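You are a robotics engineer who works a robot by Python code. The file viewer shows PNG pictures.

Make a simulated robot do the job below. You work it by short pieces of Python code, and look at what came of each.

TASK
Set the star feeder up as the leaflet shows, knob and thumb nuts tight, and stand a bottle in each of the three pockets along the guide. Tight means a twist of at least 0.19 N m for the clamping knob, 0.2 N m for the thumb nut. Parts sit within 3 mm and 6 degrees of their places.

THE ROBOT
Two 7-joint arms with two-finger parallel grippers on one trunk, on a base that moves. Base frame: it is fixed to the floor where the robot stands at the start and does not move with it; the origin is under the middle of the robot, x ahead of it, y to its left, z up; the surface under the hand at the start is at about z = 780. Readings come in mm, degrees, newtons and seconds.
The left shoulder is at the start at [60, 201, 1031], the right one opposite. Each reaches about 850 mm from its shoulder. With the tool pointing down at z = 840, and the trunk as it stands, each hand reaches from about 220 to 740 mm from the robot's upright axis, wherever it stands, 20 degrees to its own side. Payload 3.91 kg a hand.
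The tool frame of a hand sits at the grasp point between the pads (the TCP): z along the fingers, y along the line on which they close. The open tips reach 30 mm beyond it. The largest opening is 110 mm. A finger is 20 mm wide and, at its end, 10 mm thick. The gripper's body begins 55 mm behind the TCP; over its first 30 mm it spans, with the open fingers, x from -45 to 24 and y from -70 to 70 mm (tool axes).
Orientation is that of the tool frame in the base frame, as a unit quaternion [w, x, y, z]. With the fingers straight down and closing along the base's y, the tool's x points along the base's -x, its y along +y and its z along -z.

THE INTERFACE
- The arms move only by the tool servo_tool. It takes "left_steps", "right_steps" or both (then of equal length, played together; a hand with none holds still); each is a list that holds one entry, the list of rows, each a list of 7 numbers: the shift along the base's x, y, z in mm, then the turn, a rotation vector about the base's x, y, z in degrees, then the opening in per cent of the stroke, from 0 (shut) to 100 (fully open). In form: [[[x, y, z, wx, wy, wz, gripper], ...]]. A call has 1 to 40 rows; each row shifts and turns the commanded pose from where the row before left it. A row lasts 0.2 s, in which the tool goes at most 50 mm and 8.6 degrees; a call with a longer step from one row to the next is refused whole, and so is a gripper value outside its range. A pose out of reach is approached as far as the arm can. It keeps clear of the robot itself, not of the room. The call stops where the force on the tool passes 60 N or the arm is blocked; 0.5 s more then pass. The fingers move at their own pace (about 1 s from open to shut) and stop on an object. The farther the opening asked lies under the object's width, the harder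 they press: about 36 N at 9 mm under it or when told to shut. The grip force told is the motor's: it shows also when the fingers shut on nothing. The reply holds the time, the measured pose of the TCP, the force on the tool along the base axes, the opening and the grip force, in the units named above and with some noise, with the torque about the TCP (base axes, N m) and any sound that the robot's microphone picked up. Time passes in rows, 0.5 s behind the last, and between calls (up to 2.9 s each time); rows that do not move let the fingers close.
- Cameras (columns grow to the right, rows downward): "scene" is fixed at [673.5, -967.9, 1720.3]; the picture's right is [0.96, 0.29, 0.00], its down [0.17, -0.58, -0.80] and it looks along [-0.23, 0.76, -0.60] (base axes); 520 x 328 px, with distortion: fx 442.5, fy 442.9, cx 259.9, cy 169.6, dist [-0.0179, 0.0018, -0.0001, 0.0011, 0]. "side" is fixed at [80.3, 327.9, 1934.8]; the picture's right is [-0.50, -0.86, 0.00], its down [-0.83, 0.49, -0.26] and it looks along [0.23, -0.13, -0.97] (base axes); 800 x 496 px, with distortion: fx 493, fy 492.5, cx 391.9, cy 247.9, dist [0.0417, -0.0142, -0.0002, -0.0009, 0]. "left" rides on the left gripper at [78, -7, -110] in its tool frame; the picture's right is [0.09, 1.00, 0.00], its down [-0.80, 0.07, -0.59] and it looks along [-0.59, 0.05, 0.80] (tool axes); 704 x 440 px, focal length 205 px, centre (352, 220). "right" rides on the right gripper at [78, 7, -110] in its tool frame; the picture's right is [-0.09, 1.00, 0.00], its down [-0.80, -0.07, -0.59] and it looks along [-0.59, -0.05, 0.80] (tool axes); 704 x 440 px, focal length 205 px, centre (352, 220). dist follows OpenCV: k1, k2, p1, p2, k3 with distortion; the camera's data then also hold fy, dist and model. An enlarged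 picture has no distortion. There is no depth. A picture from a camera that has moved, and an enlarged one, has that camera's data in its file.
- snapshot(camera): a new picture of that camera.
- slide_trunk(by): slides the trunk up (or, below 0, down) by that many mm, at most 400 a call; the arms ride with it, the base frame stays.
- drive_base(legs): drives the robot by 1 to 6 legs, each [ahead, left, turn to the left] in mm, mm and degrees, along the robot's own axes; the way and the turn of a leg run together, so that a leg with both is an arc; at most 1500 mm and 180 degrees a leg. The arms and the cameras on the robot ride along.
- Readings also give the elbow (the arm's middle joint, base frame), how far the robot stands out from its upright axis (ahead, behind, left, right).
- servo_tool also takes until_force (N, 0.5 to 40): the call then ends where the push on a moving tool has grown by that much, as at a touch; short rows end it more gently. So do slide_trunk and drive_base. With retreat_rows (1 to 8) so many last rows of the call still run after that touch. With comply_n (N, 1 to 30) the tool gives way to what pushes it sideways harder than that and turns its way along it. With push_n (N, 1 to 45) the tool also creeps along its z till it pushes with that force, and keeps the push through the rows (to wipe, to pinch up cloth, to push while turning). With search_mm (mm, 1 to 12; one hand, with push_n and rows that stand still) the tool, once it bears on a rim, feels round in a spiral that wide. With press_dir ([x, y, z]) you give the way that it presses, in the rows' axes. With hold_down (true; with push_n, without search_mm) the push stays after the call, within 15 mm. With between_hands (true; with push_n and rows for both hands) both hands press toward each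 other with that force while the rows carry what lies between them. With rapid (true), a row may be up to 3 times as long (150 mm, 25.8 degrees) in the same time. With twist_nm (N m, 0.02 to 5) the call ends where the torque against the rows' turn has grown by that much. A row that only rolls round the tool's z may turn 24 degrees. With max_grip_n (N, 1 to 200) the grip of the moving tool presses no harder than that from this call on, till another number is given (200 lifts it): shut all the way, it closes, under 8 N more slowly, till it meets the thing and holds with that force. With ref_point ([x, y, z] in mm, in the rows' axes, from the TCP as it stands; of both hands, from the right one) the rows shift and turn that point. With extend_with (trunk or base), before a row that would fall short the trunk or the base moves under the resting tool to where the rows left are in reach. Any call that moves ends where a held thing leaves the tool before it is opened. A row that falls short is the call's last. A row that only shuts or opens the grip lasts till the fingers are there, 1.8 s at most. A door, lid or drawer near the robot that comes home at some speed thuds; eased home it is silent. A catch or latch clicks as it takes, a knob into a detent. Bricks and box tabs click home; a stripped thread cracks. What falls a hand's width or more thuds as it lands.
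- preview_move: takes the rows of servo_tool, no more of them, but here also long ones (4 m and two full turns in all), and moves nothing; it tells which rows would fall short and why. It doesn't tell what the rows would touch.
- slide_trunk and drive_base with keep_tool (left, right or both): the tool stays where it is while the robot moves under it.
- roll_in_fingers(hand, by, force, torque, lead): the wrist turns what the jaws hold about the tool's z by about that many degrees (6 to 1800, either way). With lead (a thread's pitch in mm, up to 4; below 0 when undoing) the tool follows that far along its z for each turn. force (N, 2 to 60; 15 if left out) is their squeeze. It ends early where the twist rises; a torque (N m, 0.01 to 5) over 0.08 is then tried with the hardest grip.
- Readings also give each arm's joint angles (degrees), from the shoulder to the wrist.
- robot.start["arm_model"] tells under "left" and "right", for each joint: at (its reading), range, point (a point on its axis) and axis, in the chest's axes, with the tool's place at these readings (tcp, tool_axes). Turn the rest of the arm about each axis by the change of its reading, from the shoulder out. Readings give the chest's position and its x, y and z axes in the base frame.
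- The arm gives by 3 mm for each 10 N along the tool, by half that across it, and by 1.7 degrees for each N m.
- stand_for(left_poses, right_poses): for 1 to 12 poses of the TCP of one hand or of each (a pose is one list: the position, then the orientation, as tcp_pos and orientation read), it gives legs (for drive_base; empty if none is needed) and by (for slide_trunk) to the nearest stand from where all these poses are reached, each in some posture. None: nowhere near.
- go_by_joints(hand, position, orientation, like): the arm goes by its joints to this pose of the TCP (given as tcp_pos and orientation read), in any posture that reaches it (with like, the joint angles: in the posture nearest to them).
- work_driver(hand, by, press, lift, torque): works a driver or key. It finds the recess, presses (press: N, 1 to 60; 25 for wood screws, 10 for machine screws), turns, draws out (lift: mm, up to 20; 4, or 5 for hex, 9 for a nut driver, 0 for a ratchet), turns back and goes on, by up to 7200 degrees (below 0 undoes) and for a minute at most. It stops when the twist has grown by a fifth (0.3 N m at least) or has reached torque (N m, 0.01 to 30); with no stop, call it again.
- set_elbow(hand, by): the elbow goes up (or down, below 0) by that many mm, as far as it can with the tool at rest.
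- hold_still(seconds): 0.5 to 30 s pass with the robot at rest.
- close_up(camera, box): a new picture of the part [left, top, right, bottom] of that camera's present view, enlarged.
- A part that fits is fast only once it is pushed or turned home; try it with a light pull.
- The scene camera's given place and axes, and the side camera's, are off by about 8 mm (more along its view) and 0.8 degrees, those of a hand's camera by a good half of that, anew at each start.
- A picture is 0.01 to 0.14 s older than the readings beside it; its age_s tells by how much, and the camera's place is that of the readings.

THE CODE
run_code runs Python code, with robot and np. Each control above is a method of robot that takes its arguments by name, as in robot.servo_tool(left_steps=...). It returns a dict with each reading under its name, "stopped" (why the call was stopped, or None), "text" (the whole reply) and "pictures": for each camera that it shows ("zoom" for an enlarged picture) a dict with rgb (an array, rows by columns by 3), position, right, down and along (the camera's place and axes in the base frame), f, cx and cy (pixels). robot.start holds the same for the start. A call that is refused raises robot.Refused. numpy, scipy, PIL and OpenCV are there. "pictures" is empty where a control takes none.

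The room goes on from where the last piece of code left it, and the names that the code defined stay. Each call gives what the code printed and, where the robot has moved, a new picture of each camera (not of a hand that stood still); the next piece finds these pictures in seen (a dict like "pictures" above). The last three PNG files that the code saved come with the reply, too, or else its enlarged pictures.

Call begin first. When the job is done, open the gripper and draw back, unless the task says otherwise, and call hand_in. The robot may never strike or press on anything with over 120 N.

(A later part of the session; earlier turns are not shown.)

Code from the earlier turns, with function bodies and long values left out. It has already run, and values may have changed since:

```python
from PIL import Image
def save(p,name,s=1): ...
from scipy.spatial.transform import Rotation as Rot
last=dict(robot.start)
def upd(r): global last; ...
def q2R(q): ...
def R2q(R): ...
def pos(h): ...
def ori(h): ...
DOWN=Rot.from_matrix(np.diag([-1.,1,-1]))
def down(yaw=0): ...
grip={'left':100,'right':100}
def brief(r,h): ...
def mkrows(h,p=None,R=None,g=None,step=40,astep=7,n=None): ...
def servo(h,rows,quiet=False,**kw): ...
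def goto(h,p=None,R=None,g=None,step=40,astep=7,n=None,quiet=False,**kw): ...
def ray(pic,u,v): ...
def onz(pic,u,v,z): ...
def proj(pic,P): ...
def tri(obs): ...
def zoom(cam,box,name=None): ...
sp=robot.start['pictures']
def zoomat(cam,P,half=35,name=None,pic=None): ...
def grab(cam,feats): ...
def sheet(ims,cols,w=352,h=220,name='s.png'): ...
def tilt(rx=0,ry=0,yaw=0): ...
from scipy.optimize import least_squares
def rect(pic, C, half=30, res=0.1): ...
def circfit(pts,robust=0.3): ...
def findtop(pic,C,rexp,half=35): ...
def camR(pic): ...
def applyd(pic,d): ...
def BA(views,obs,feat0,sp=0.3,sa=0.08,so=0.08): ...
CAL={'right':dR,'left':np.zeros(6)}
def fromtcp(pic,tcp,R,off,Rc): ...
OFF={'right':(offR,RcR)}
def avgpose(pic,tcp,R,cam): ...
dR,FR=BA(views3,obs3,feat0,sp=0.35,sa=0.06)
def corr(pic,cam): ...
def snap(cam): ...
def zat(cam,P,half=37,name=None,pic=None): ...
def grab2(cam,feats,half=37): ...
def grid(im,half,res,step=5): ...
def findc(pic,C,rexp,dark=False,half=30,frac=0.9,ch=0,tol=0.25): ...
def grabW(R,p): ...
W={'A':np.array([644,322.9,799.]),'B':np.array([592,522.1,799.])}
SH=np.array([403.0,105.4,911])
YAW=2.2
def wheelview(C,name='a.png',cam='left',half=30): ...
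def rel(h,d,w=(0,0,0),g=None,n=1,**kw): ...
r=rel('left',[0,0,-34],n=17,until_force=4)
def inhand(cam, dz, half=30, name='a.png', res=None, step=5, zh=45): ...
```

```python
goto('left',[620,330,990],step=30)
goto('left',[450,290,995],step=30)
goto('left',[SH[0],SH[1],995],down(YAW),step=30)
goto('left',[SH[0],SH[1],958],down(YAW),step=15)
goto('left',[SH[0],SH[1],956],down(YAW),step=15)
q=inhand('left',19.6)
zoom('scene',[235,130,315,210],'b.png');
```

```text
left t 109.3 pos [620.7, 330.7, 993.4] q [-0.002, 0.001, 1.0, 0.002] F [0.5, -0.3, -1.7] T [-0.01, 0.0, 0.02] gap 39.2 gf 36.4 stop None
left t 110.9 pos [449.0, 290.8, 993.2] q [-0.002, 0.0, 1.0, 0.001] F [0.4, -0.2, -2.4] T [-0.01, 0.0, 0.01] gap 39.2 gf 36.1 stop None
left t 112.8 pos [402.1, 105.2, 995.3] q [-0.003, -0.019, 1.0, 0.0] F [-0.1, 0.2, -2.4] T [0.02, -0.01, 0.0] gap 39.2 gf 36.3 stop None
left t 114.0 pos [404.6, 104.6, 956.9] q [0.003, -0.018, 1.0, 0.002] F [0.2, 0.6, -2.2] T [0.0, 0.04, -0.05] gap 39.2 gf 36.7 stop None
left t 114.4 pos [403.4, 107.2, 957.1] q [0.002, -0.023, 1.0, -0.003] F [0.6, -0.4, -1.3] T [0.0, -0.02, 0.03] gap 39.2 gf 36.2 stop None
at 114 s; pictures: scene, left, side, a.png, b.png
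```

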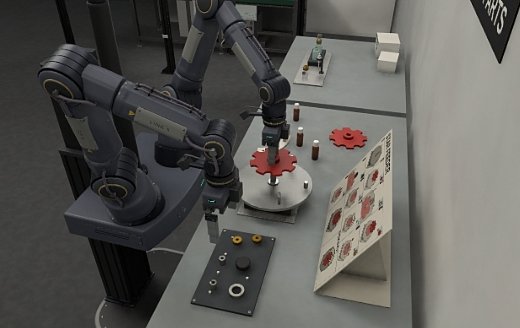

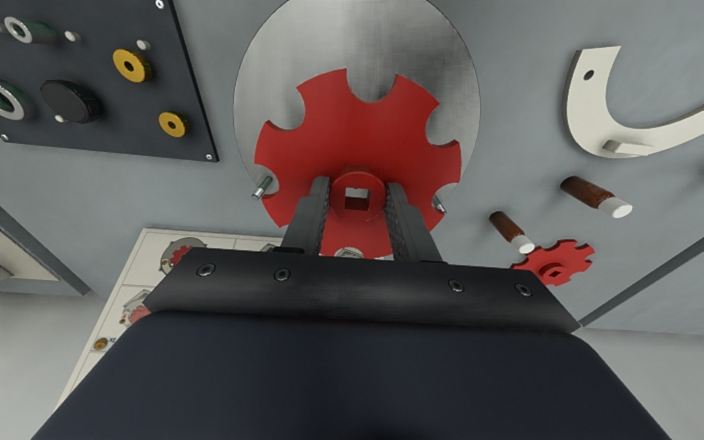

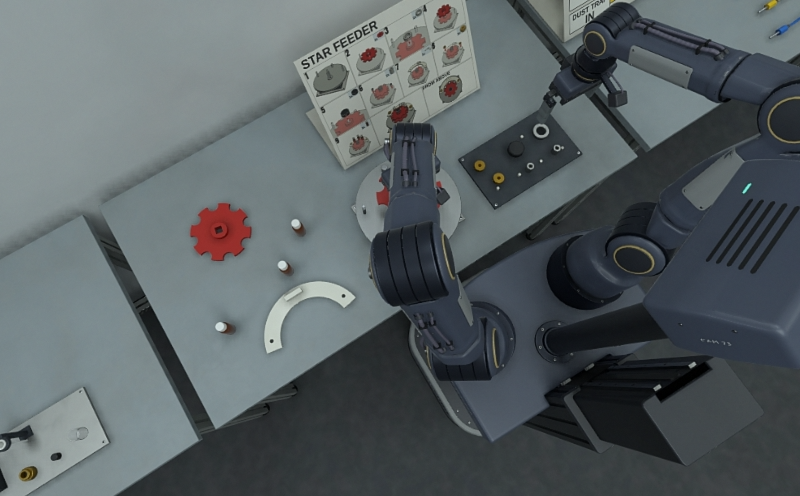

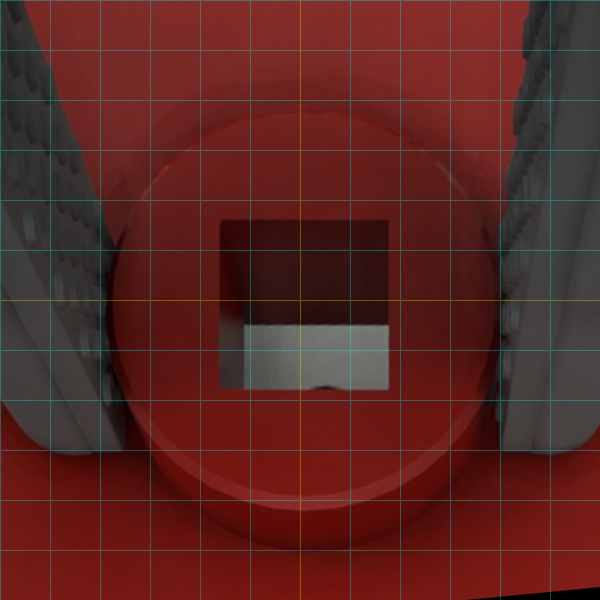

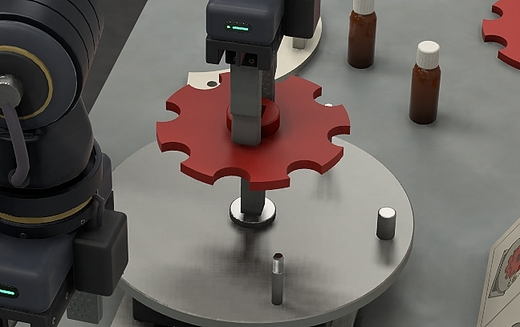

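```python
r=rel('left',[0,-0.8,-21],n=7,until_force=5)
dz=pos('left')[2]-911
print(dz)
q=inhand('left',dz,half=15,step=1)
```

```text
left t 116.3 pos [403.2, 105.6, 936.3] q [0.002, -0.023, 1.0, -0.002] F [0.2, 0.5, -1.5] T [0.02, 0.02, 0.01] gap 39.2 gf 36.6 stop None
25.299999999999955
at 116 s; pictures: scene, left, side, a.png
```

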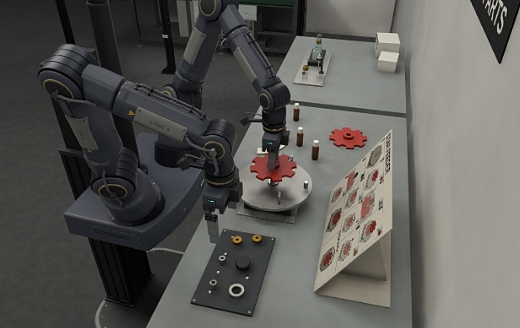

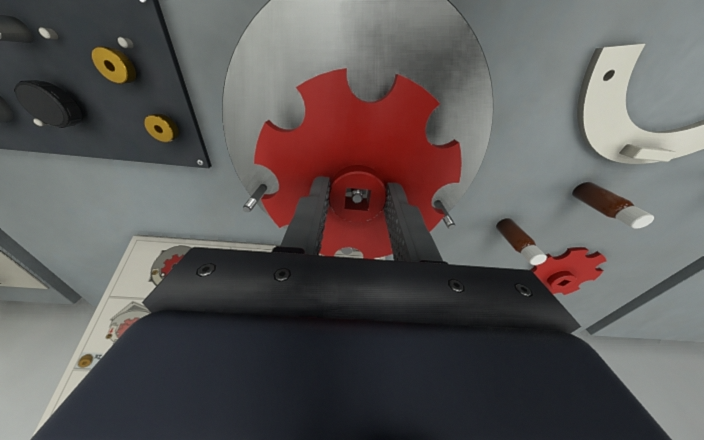

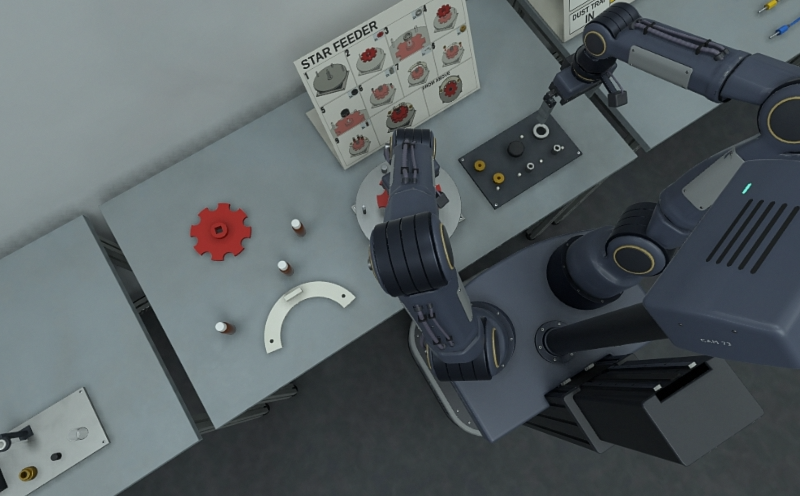

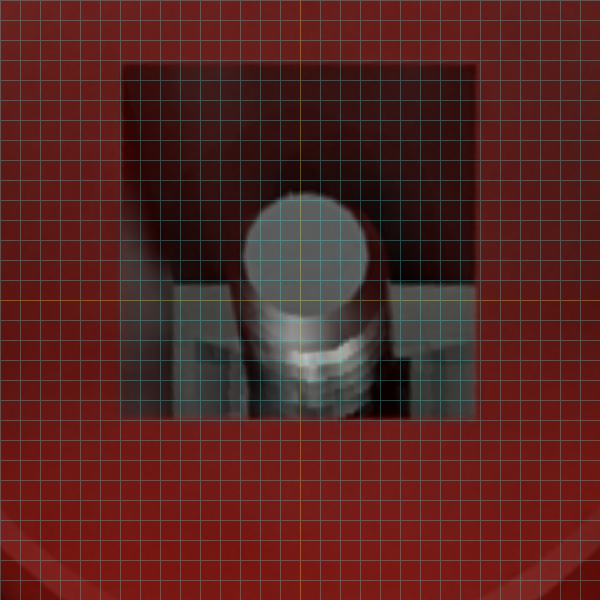

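```python
r=rel('left',[1.3,0,0])
r=rel('left',[0,0,-12],n=6,until_force=6)
upd(robot.hold_still(seconds=0.6));print(last['left_mean force'],last['left_tcp_pos'])
dz=pos('left')[2]-911
q=inhand('left',19.6,half=15,step=1)
```

```text
left t 116.8 pos [404.4, 105.0, 935.8] q [0.002, -0.023, 1.0, -0.002] F [0.3, 0.3, -1.2] T [-0.02, 0.02, -0.01] gap 39.2 gf 35.8 stop None
left t 118.3 pos [402.8, 105.1, 925.1] q [0.002, -0.023, 1.0, -0.002] F [0.9, 1.6, -1.5] T [0.04, -0.01, -0.02] gap 39.2 gf 35.5 stop None
[0.38, 1.37, -1.91] [402.8, 105.1, 925.1]
at 119 s; pictures: scene, left, side, a.png
```

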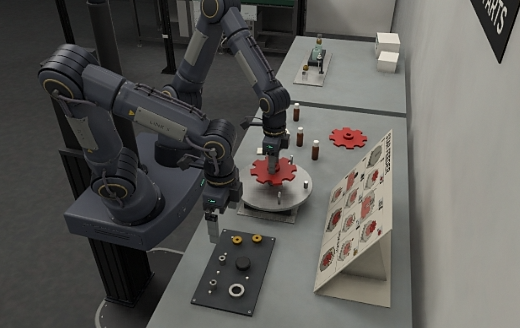

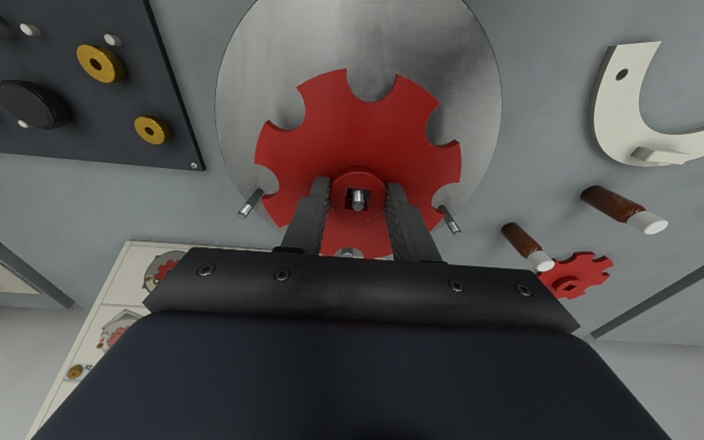

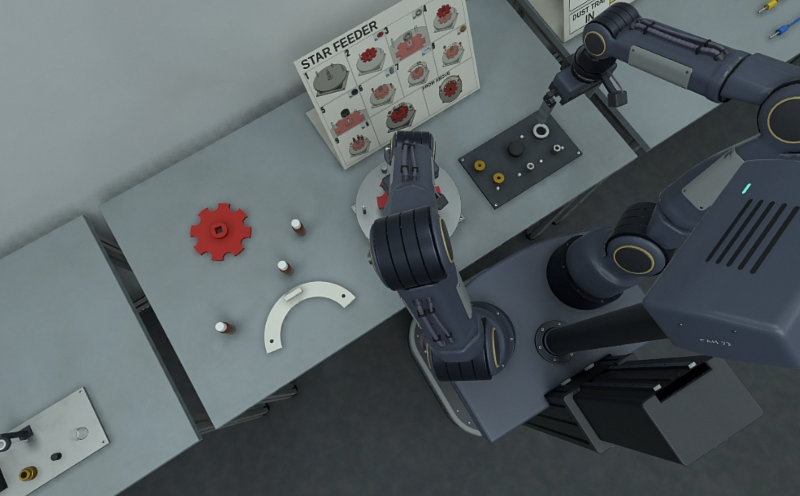

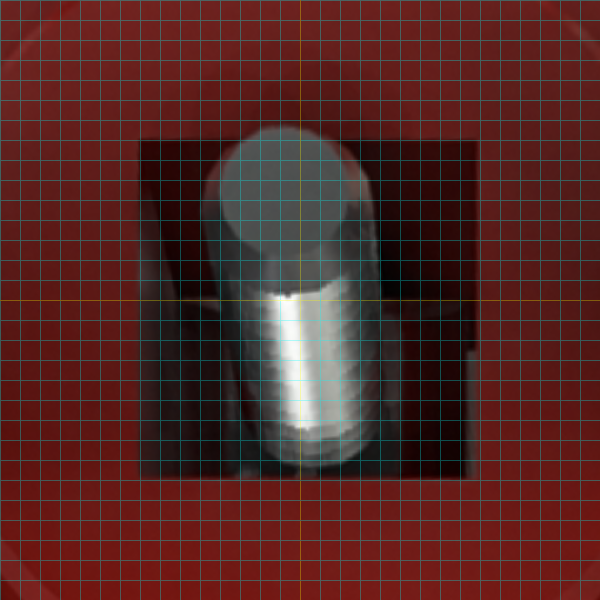

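```python
r=rel('left',[0,0.3,-50],n=25,until_force=7)
upd(robot.hold_still(seconds=0.6));print(last['left_mean force'],last['left_tcp_pos'])
zoom('scene',[235,140,315,220],'b.png');
```

```text
left t 123.9 pos [403.5, 105.9, 885.1] q [0.001, -0.022, 1.0, -0.001] F [-0.4, 1.7, -0.7] T [0.09, -0.01, -0.03] gap 39.2 gf 35.9 stop stopped in row 22 (left hand): the force on the tool changed by as much as was asked; the commanded pose now lies on the row's line, as far along as the tool got
[0.32, 2.19, -1.1] [403.5, 105.9, 885.1]
at 124 s; pictures: scene, left, side, b.png
```

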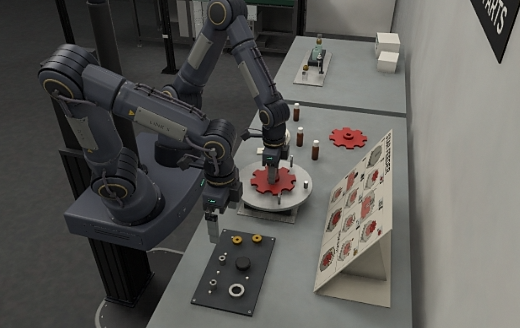

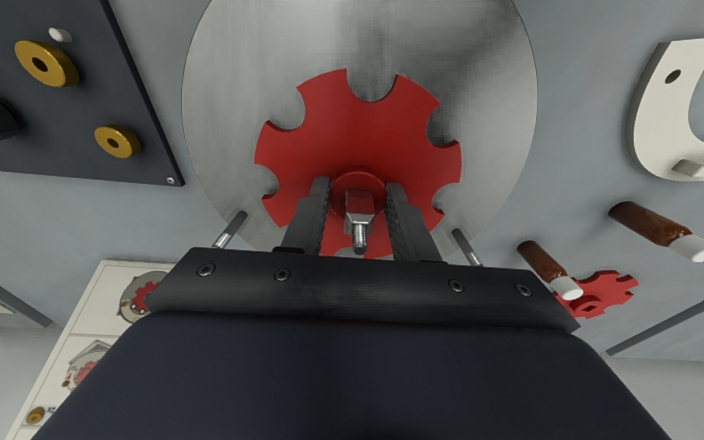

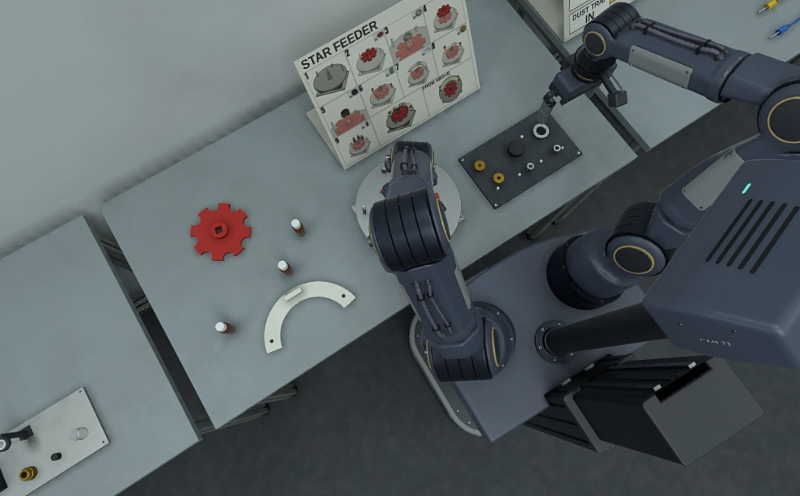

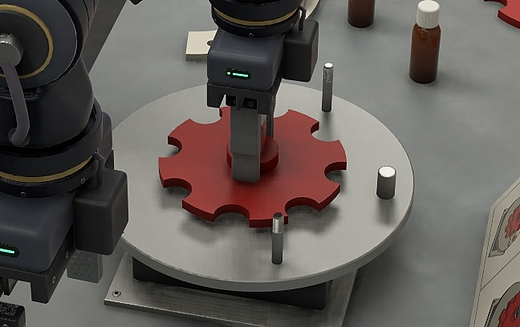

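```python
rel('left',[0,0.3,-0.5])
rel('left',[0,0,0],g=58)
rel('left',[0,0,110],n=5)
goto('left',[450,400,1000],down(0))
RG=FR['ring']
goto('right',[RG[0],RG[1],900],down(0),g=56)
goto('right',[RG[0],RG[1],845],down(0),step=20)
p=wheelview(RG,cam='right')
zoom('scene',[235,140,315,220],'b.png');
```

```text
left t 125.4 pos [405.0, 105.2, 885.9] q [0.001, -0.022, 1.0, -0.002] F [-0.2, -0.7, 0.9] T [0.02, 0.04, 0.0] gap 39.2 gf 35.8 stop None
left t 126.4 pos [404.5, 106.5, 884.9] q [0.001, -0.022, 1.0, -0.002] F [-0.1, 0.4, 1.3] T [-0.01, 0.02, 0.0] gap 64.0 gf 0.1 stop None
left t 128.0 pos [404.0, 106.8, 994.5] q [0.001, -0.022, 1.0, -0.002] F [-0.2, -0.1, -0.2] T [-0.04, -0.02, 0.02] gap 64.0 gf 0.1 stop None
left t 130.8 pos [451.3, 397.4, 999.3] q [-0.001, 0.001, 1.0, 0.0] F [-0.9, 0.9, -0.3] T [0.03, -0.02, -0.03] gap 64.0 gf 0.2 stop None
right t 132.0 pos [416.1, -293.9, 900.7] q [0.0, -0.002, 1.0, 0.002] F [-0.6, -0.3, 0.3] T [-0.02, 0.01, 0.01] gap 61.4 gf 0.1 stop None
right t 133.0 pos [414.1, -293.8, 844.3] q [0.001, 0.004, 1.0, -0.002] F [-0.5, -0.1, 0.2] T [0.01, 0.02, 0.0] gap 61.4 gf 0.1 stop None
at 133 s; pictures: scene, right, left, side, a.png, b.png
```

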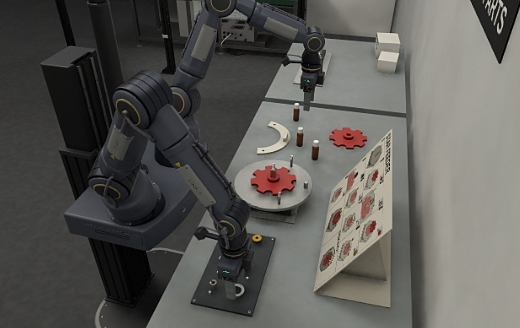

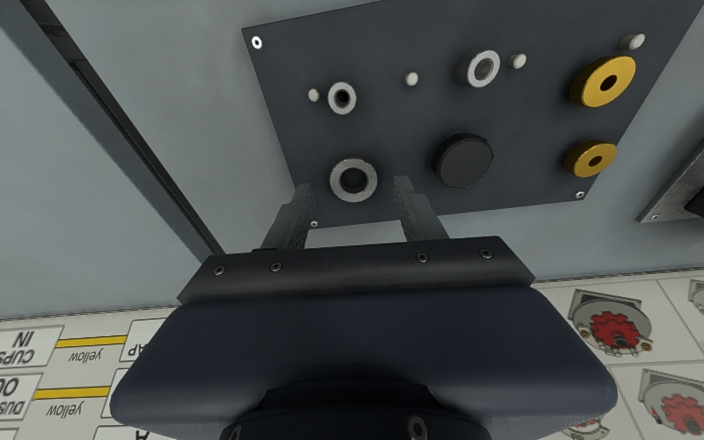

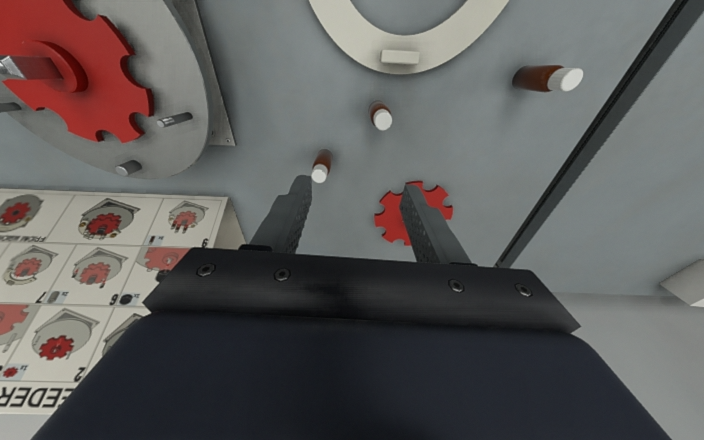

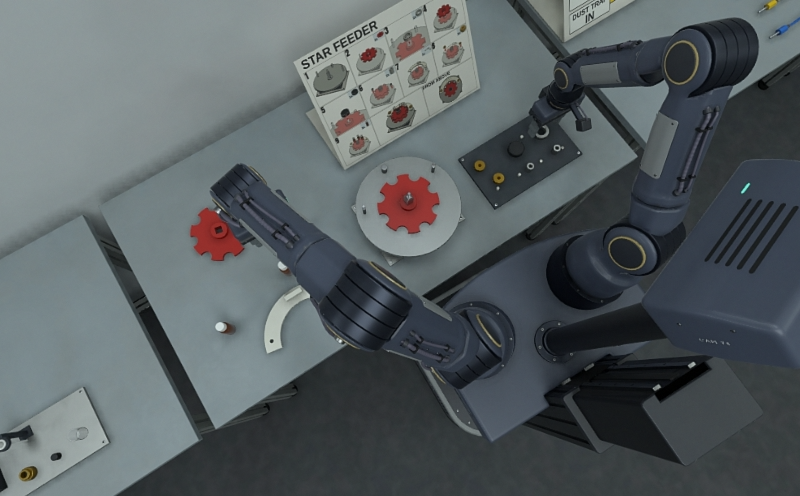

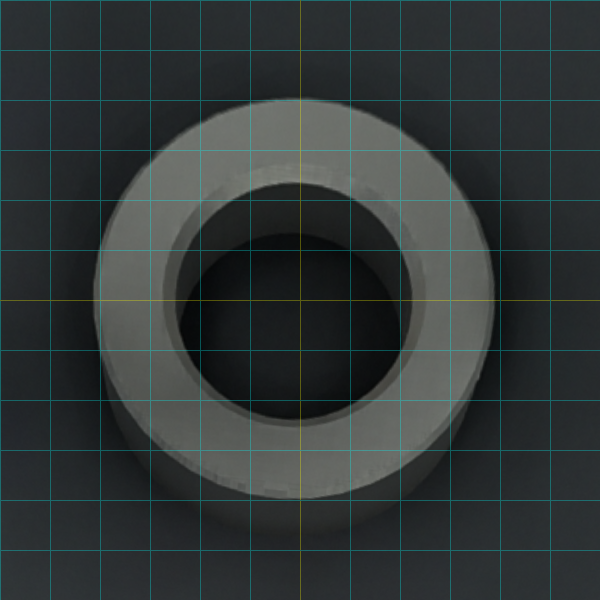

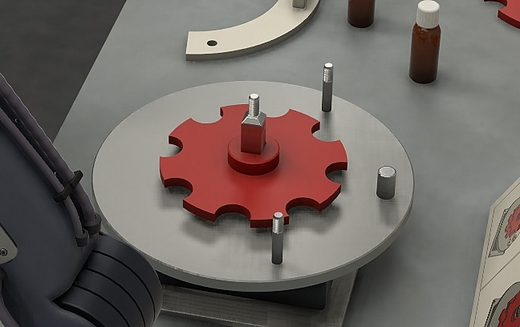

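```python
r=rel('right',[1,0.2,-34],n=17,until_force=4)
zt=pos('right')[2]
rel('right',[0,0,1.5])
rel('right',[0,0,0],g=0)
zg=pos('right')[2]
rel('right',[0,0,40],n=3)
q=inhand('right',zg-RG[2])
print(zt,zg)
```

```text
right t 136.5 pos [415.6, -295.6, 818.3] q [0.001, 0.004, 1.0, -0.002] F [-0.1, 0.1, -0.2] T [-0.02, 0.04, 0.0] gap 61.4 gf 0.1 stop stopped in row 15 (right hand): the force on the tool changed by as much as was asked; the commanded pose now lies on the row's line, as far along as the tool got
right t 137.1 pos [415.5, -293.5, 819.0] q [0.001, 0.004, 1.0, -0.002] F [0.6, -0.7, -1.0] T [-0.03, 0.03, -0.02] gap 61.4 gf 0.1 stop None
right t 138.3 pos [415.5, -293.8, 819.2] q [0.0, 0.004, 1.0, -0.003] F [1.2, -0.8, 1.9] T [0.04, -0.03, 0.01] gap 38.7 gf 36.3 stop None
right t 139.3 pos [415.6, -294.2, 859.9] q [0.0, 0.004, 1.0, -0.003] F [-0.6, 0.5, -0.4] T [-0.02, 0.01, -0.01] gap 38.7 gf 35.7 stop None
818.3 819.2
at 139 s; pictures: scene, right, side, a.png
```

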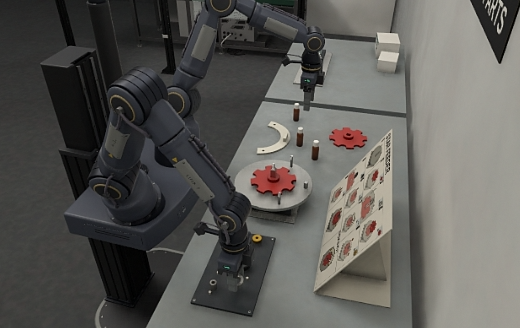

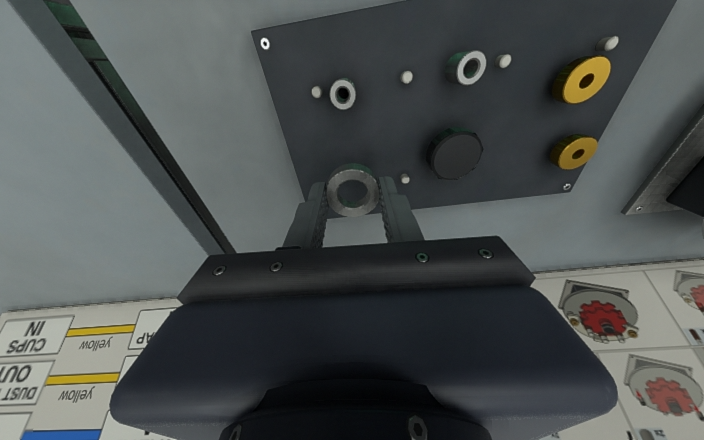

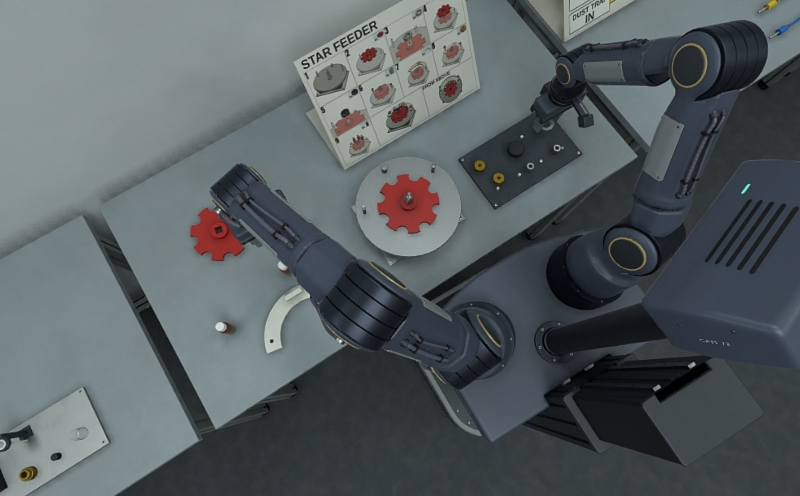

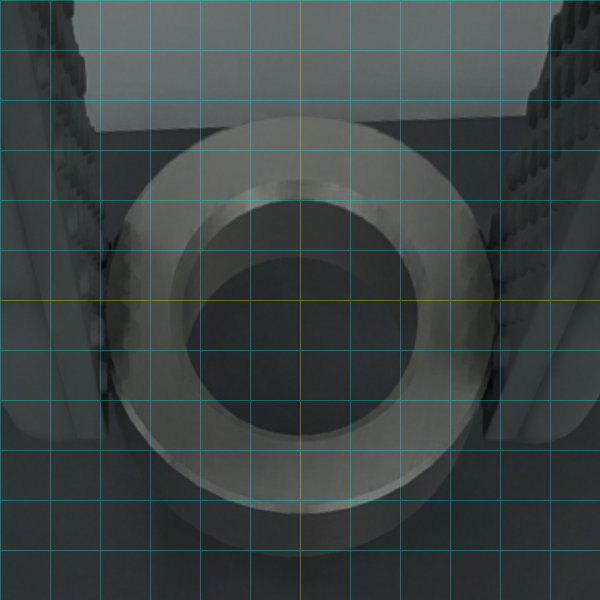

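```python
SH=np.array([403.4,105.8,911.5])
goto('right',[415,-280,975],down(0))
goto('right',[SH[0]+1,SH[1],975],down(0))
goto('right',[SH[0]+1,SH[1],948],down(0),step=15)
r=rel('right',[0,0,-17],n=6,until_force=5)
q=inhand('right',19.6,half=20,step=2)
```

```text
right t 140.5 pos [414.5, -278.7, 973.9] q [0.0, -0.002, 1.0, 0.002] F [0.6, 0.4, 0.5] T [-0.01, -0.03, 0.0] gap 38.7 gf 36.0 stop None
right t 142.7 pos [409.5, 7.0, 976.7] q [-0.001, 0.0, 1.0, 0.0] F [-1.0, -0.5, -0.1] T [0.01, -0.01, 0.02] gap 0.2 gf 0.0 stop stopped in row 9 (right hand): the held thing left the tool; the commanded pose is now the measured one
right t 145.2 pos [404.0, 104.9, 947.2] q [-0.002, -0.001, 1.0, -0.002] F [-0.5, 0.2, 0.1] T [-0.02, 0.0, -0.03] gap 0.2 gf 28.2 stop None
right t 146.4 pos [405.2, 103.5, 944.6] q [-0.001, -0.001, 1.0, -0.002] F [-0.1, 0.1, -0.3] T [0.03, 0.02, 0.0] gap 0.2 gf 27.7 stop stopped in row 3 (right hand): the force on the tool changed by as much as was asked; the commanded pose now lies on the row's line, as far along as the tool got
at 146 s; pictures: scene, right, side, a.png
```

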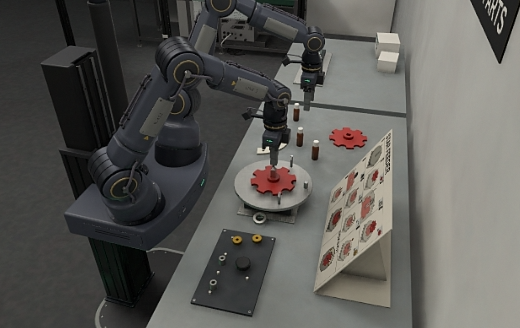

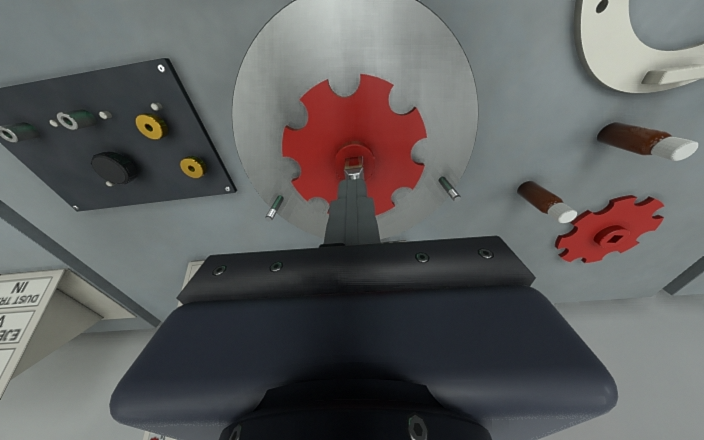

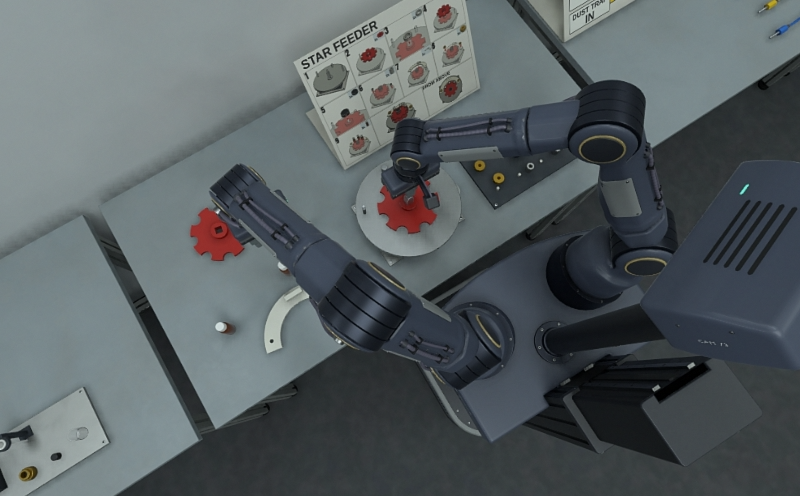

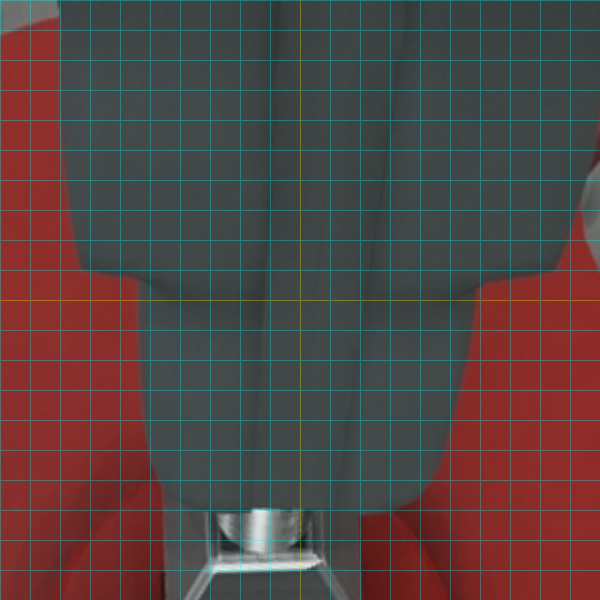

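```python
print(r['text'][:600])
class Halt(Exception): pass
_goto=goto
def goto(h,*a,**kw):
    r=_goto(h,*a,**kw)
    if 'sound' in r['text'] : print('SOUND',[l for l in r['text'].split('\n') if 'sound' in l])
    if r['stopped'] and 'until_force' not in kw: raise Halt(r['stopped'])
    return r
rel('right',[0,0,50],n=3)
goto('right',[400,-110,990],down(0),g=60)
za=zoom('scene',[230,190,300,250],'a.png')
p=snap('right')
print(onz(sp['scene'],259,218,795))
zb=zat('right',onz(sp['scene'],259,218,795)+[0,10,0],60,'b.png')
```

```text
time: 146.4
left_tcp_pos: [450.5, 399.5, 999.7]
left_orientation: [-0.001, 0.001, 1.0, -0.001]
left_contact_force: [0.1, -0.5, 0.3]
left_ft_torque: [0.0, 0.0, 0.03]
left_finger_gap: 64.0
left_grip_force: 0.1
left_joint angles: [4.2, 19.4, -17.9, 87.6, -13.9, 67.2, -16.2]
left_elbow: [173.0, 317.8, 1327.1]
right_tcp_pos: [405.2, 103.5, 944.6]
right_orientation: [-0.001, -0.001, 1.0, -0.002]
right_contact_force: [-0.1, 0.1, -0.3]
right_ft_torque: [0.03, 0.02, 0.0]
right_finger_gap: 0.2
right_grip_force: 27.7
right_joint angles: [-48.9, 48.4, -7.9, 86.2, -10.2, 60.2, 49.0]
right_elbow: [226.8, -9
right t 147.3 pos [404.5, 105.0, 994.2] q [-0.002, -0.001, 1.0, -0.002] F [0.3, 0.0, -0.5] T [0.02, 0.0, -0.02] gap 0.2 gf 28.4 stop None
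right t 149.5 pos [399.5, -109.8, 991.5] q [0.002, -0.003, 1.0, -0.002] F [0.2, -0.9, 0.2] T [0.01, -0.02, 0.02] gap 65.7 gf 0.1 stop None
[389.67146048 -28.5733157  795.        ]
at 150 s; pictures: scene, right, side, a.png, b.png
```

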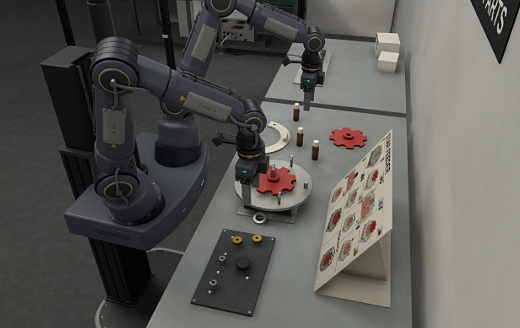

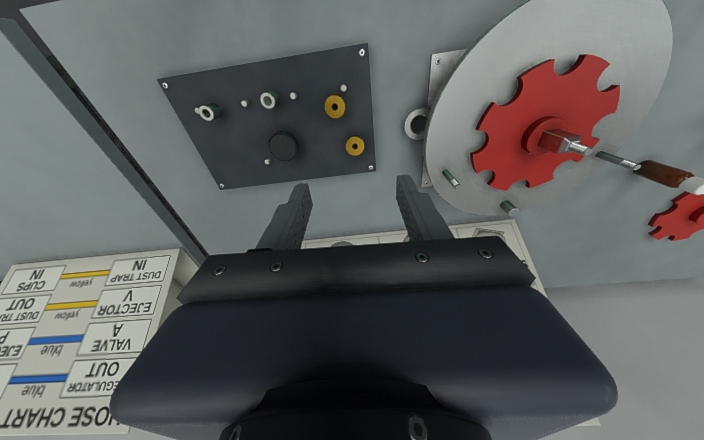

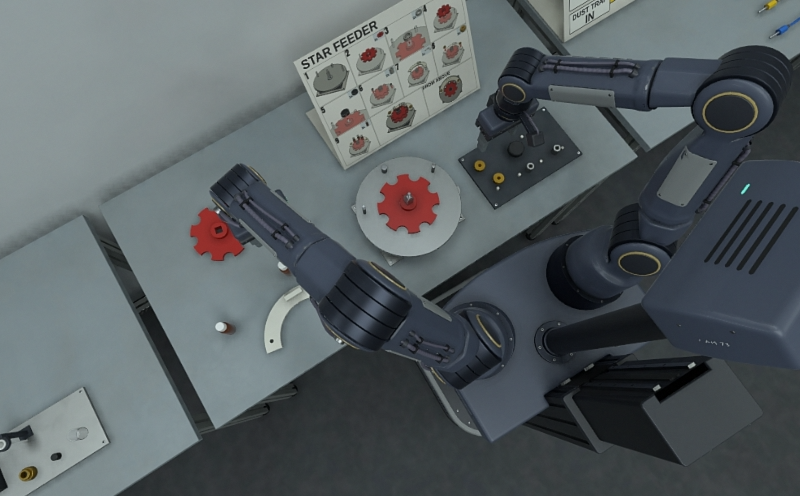

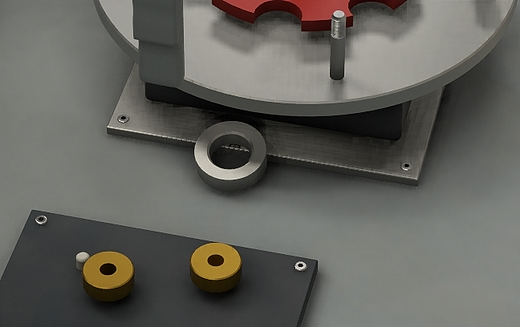

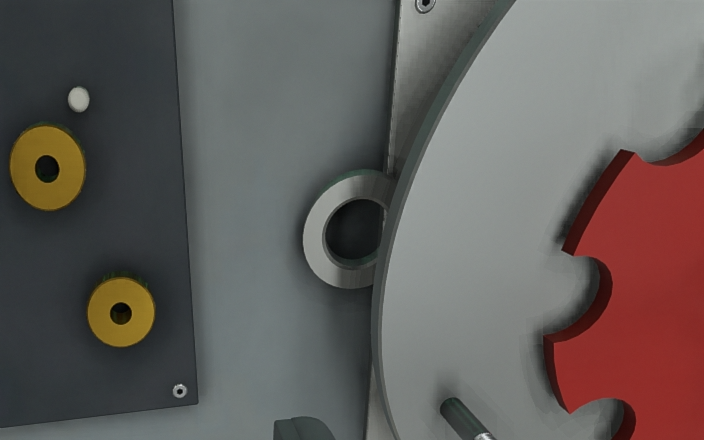

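```python
Pr,e=tri([(za,231,151),(zb,356,231)]);print(Pr,e)
goto('right',[390,-90,920],down(90),g=60)
vr=[grab2('right',{'ring':Pr},37)]
save(vr[0]['z']['ring'],'a.png')
```

```text
[391.82437022 -17.34631759 788.83436515] [3.5345136941883695, 3.534513694188443]
right t 152.5 pos [390.7, -90.3, 919.6] q [-0.004, -0.705, 0.709, 0.001] F [-0.7, -0.5, 0.2] T [-0.03, -0.01, 0.01] gap 65.7 gf 0.1 stop None
at 153 s; pictures: scene, right, side, a.png
```

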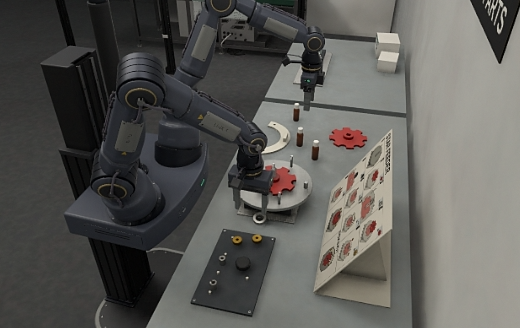

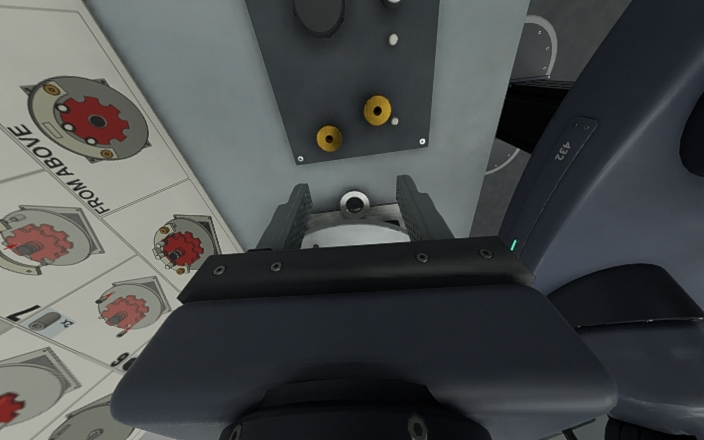

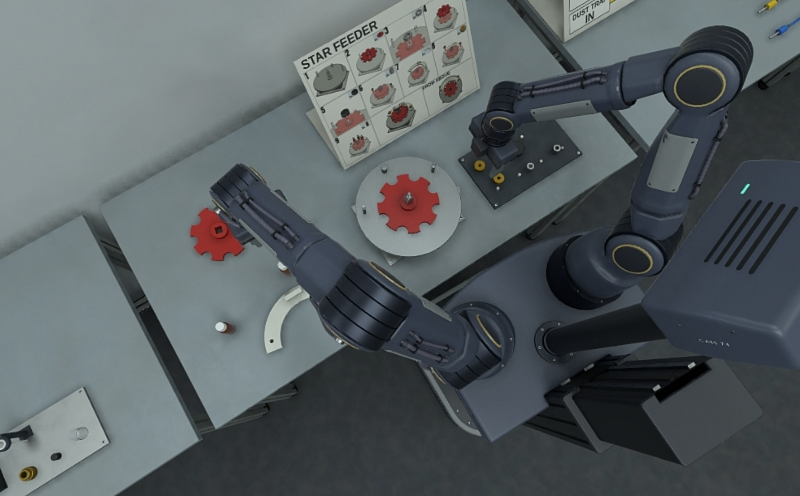

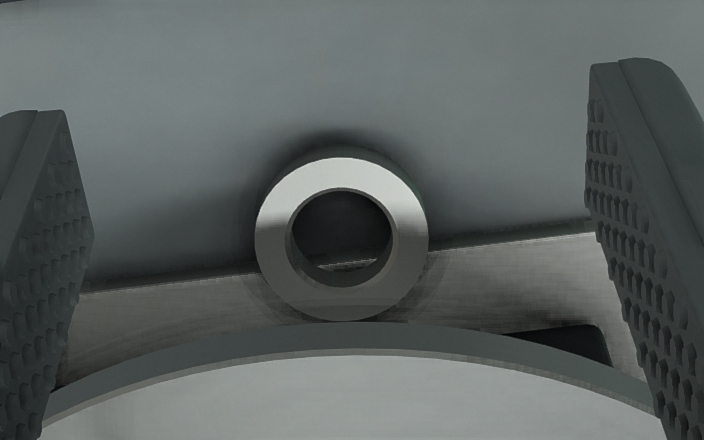

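```python
zr=vr[0]['z']['ring']
Pr,e=tri([(zr,342,238),(zb,356,229)]);print(Pr,e)
# fit ring top circle r=19.3 with tilt
ptsA=[(338,157),(255,238),(428,240),(345,321),(282,178),(402,178),(282,298),(403,298)]
ptsB=[(303,240),(352,288),(368,175),(325,195),(318,275)]
def rf(x):
    n=Rot.from_rotvec([x[3],x[4],0],degrees=True).apply([0,0,1]);res=[]
    for pic,pts in((zr,ptsA),(zb,ptsB)):
        for u,v in pts:
            o,d=ray(pic,u,v);Q=o+d*((x[:3]-o)@n)/(d@n);res.append(np.linalg.norm(Q-x[:3])-19.6)
    return res
o=least_squares(rf,[*Pr,15,0]);print(np.round(o.x,1),np.round(o.fun,2))
for z_ in (838,840,842):
    print(z_,'disc top rim',onz(zr,352,355,z_),onz(zb,385,330,z_))
print('disc lower rim',onz(zr,352,322,831))
print('plate edge',onz(zr,150,283,786),onz(zr,550,237,786))
```

```text
[394.35399741 -15.18834761 790.33556961] [0.6865542557328869, 0.6865542557327908]
[394.8 -16.4 794.2  19.5  -1.7] [-0.15  0.56  0.34 -0.18  0.48  0.4   0.06  0.33  0.17 -0.04  0.6  -0.79
 -0.01]
838 disc top rim [393.59666657 -16.48284093 838.        ] [417.08349575 -15.30716451 838.        ]
840 disc top rim [393.50841177 -18.01540964 840.        ] [416.37320169 -15.96630819 840.        ]
842 disc top rim [393.42015697 -19.54797836 842.        ] [415.66290764 -16.62545186 842.        ]
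disc lower rim [393.14036736 -19.63566057 831.        ]
plate edge [443.19656394  -4.14515676 786.        ] [345.52481285  -7.00855603 786.        ]
at 153 s; pictures: none, as the robot has not moved
```

```python
Rg=tilt(25,0,90);zt_=Rg.apply([0,0,1]);Tg=np.array([394.6,-27.8,812.3])
print(robot.preview_move(right_steps=[mkrows('right',Tg,Rg)])['text'])
goto('right',Tg-zt_*70,Rg,g=54,step=25)
goto('right',Tg-zt_*25,Rg,step=10,until_force=4)
za=zoom('scene',[225,160,315,250],'a.png')
zb=zat('right',[394.6,-16.4,794],45,'b.png')
```

```text
every row is in reach
right t 154.4 pos [394.1, -57.2, 876.1] q [-0.156, 0.69, -0.689, -0.154] F [-0.3, 0.4, -1.0] T [0.04, 0.01, 0.01] gap 59.7 gf 0.1 stop None
right t 156.6 pos [394.9, -38.3, 833.8] q [-0.156, 0.69, -0.689, -0.154] F [0.3, -0.2, -0.4] T [-0.03, 0.04, -0.02] gap 59.7 gf 0.0 stop None
at 157 s; pictures: scene, right, side, a.png, b.png
```

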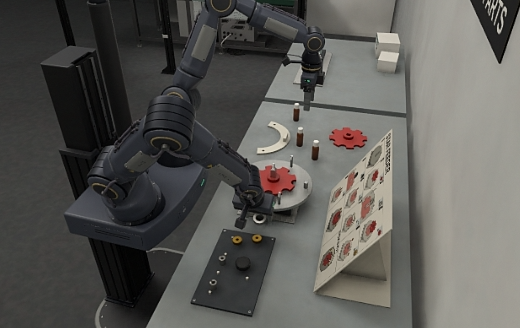

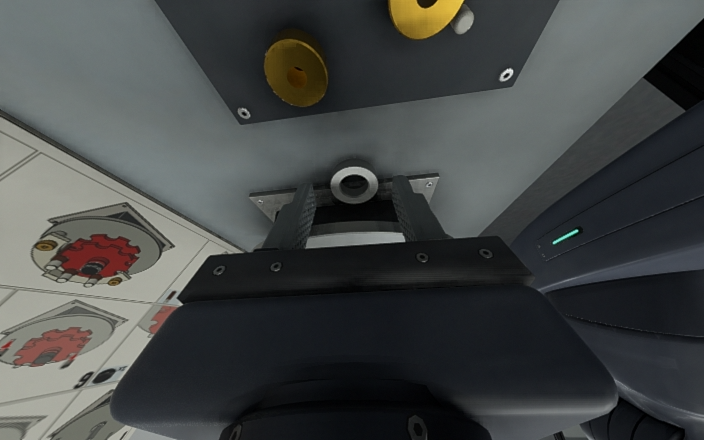

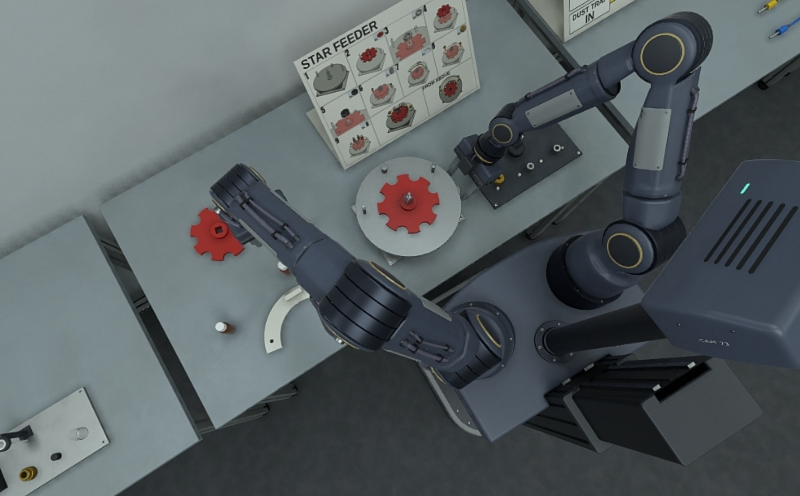

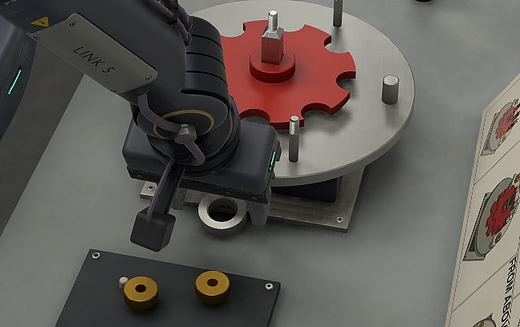

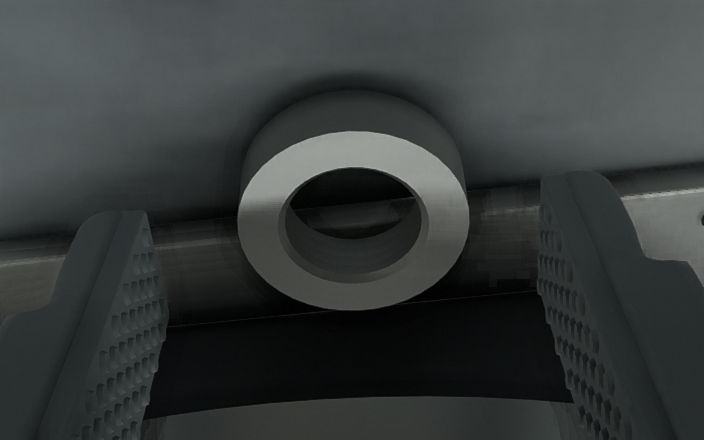

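```python
r=rel('right',zt_*27,n=14,until_force=3)
rel('right',-zt_*0.8)
r=rel('right',[0,0,0],g=0,max_grip_n=18)
rel('right',[0,0,0],n=3)
zb=zat('right',[394.6,-16.4,794],45,'b.png')
if last['right_finger_gap']>30:
    r=rel('right',[0,-10,5],n=3,until_force=5)
    if not r['stopped']: r=rel('right',[0,-28,2],n=6,until_force=5)
q=inhand('right',20)
```

```text
right t 160.2 pos [393.2, -27.8, 812.9] q [-0.156, 0.69, -0.689, -0.155] F [-0.2, -0.8, 0.5] T [-0.02, 0.01, 0.05] gap 59.7 gf 0.2 stop stopped in row 14 (right hand): the force on the tool changed by as much as was asked; the commanded pose now lies on the row's line, as far along as the tool got
right t 160.5 pos [396.1, -29.1, 812.3] q [-0.156, 0.69, -0.689, -0.154] F [0.6, 0.8, 0.1] T [-0.05, 0.0, -0.04] gap 59.7 gf 0.1 stop None
right t 162.0 pos [395.1, -28.3, 812.4] q [-0.154, 0.691, -0.69, -0.154] F [0.4, -0.7, 2.6] T [-0.01, 0.0, 0.03] gap 39.4 gf 15.5 stop None
right t 162.7 pos [395.0, -28.2, 812.4] q [-0.154, 0.691, -0.69, -0.154] F [0.5, 0.3, 1.7] T [-0.04, -0.01, 0.0] gap 39.4 gf 15.5 stop None
right t 163.7 pos [396.3, -39.2, 816.4] q [-0.153, 0.691, -0.69, -0.154] F [0.3, 0.2, -0.9] T [-0.02, -0.01, 0.03] gap 39.4 gf 14.8 stop None
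right t 165.4 pos [394.6, -66.7, 818.8] q [-0.153, 0.691, -0.69, -0.154] F [0.1, 0.2, -0.3] T [0.0, -0.01, 0.0] gap 39.4 gf 16.1 stop None
at 165 s; pictures: scene, right, side, b.png, a.png
```

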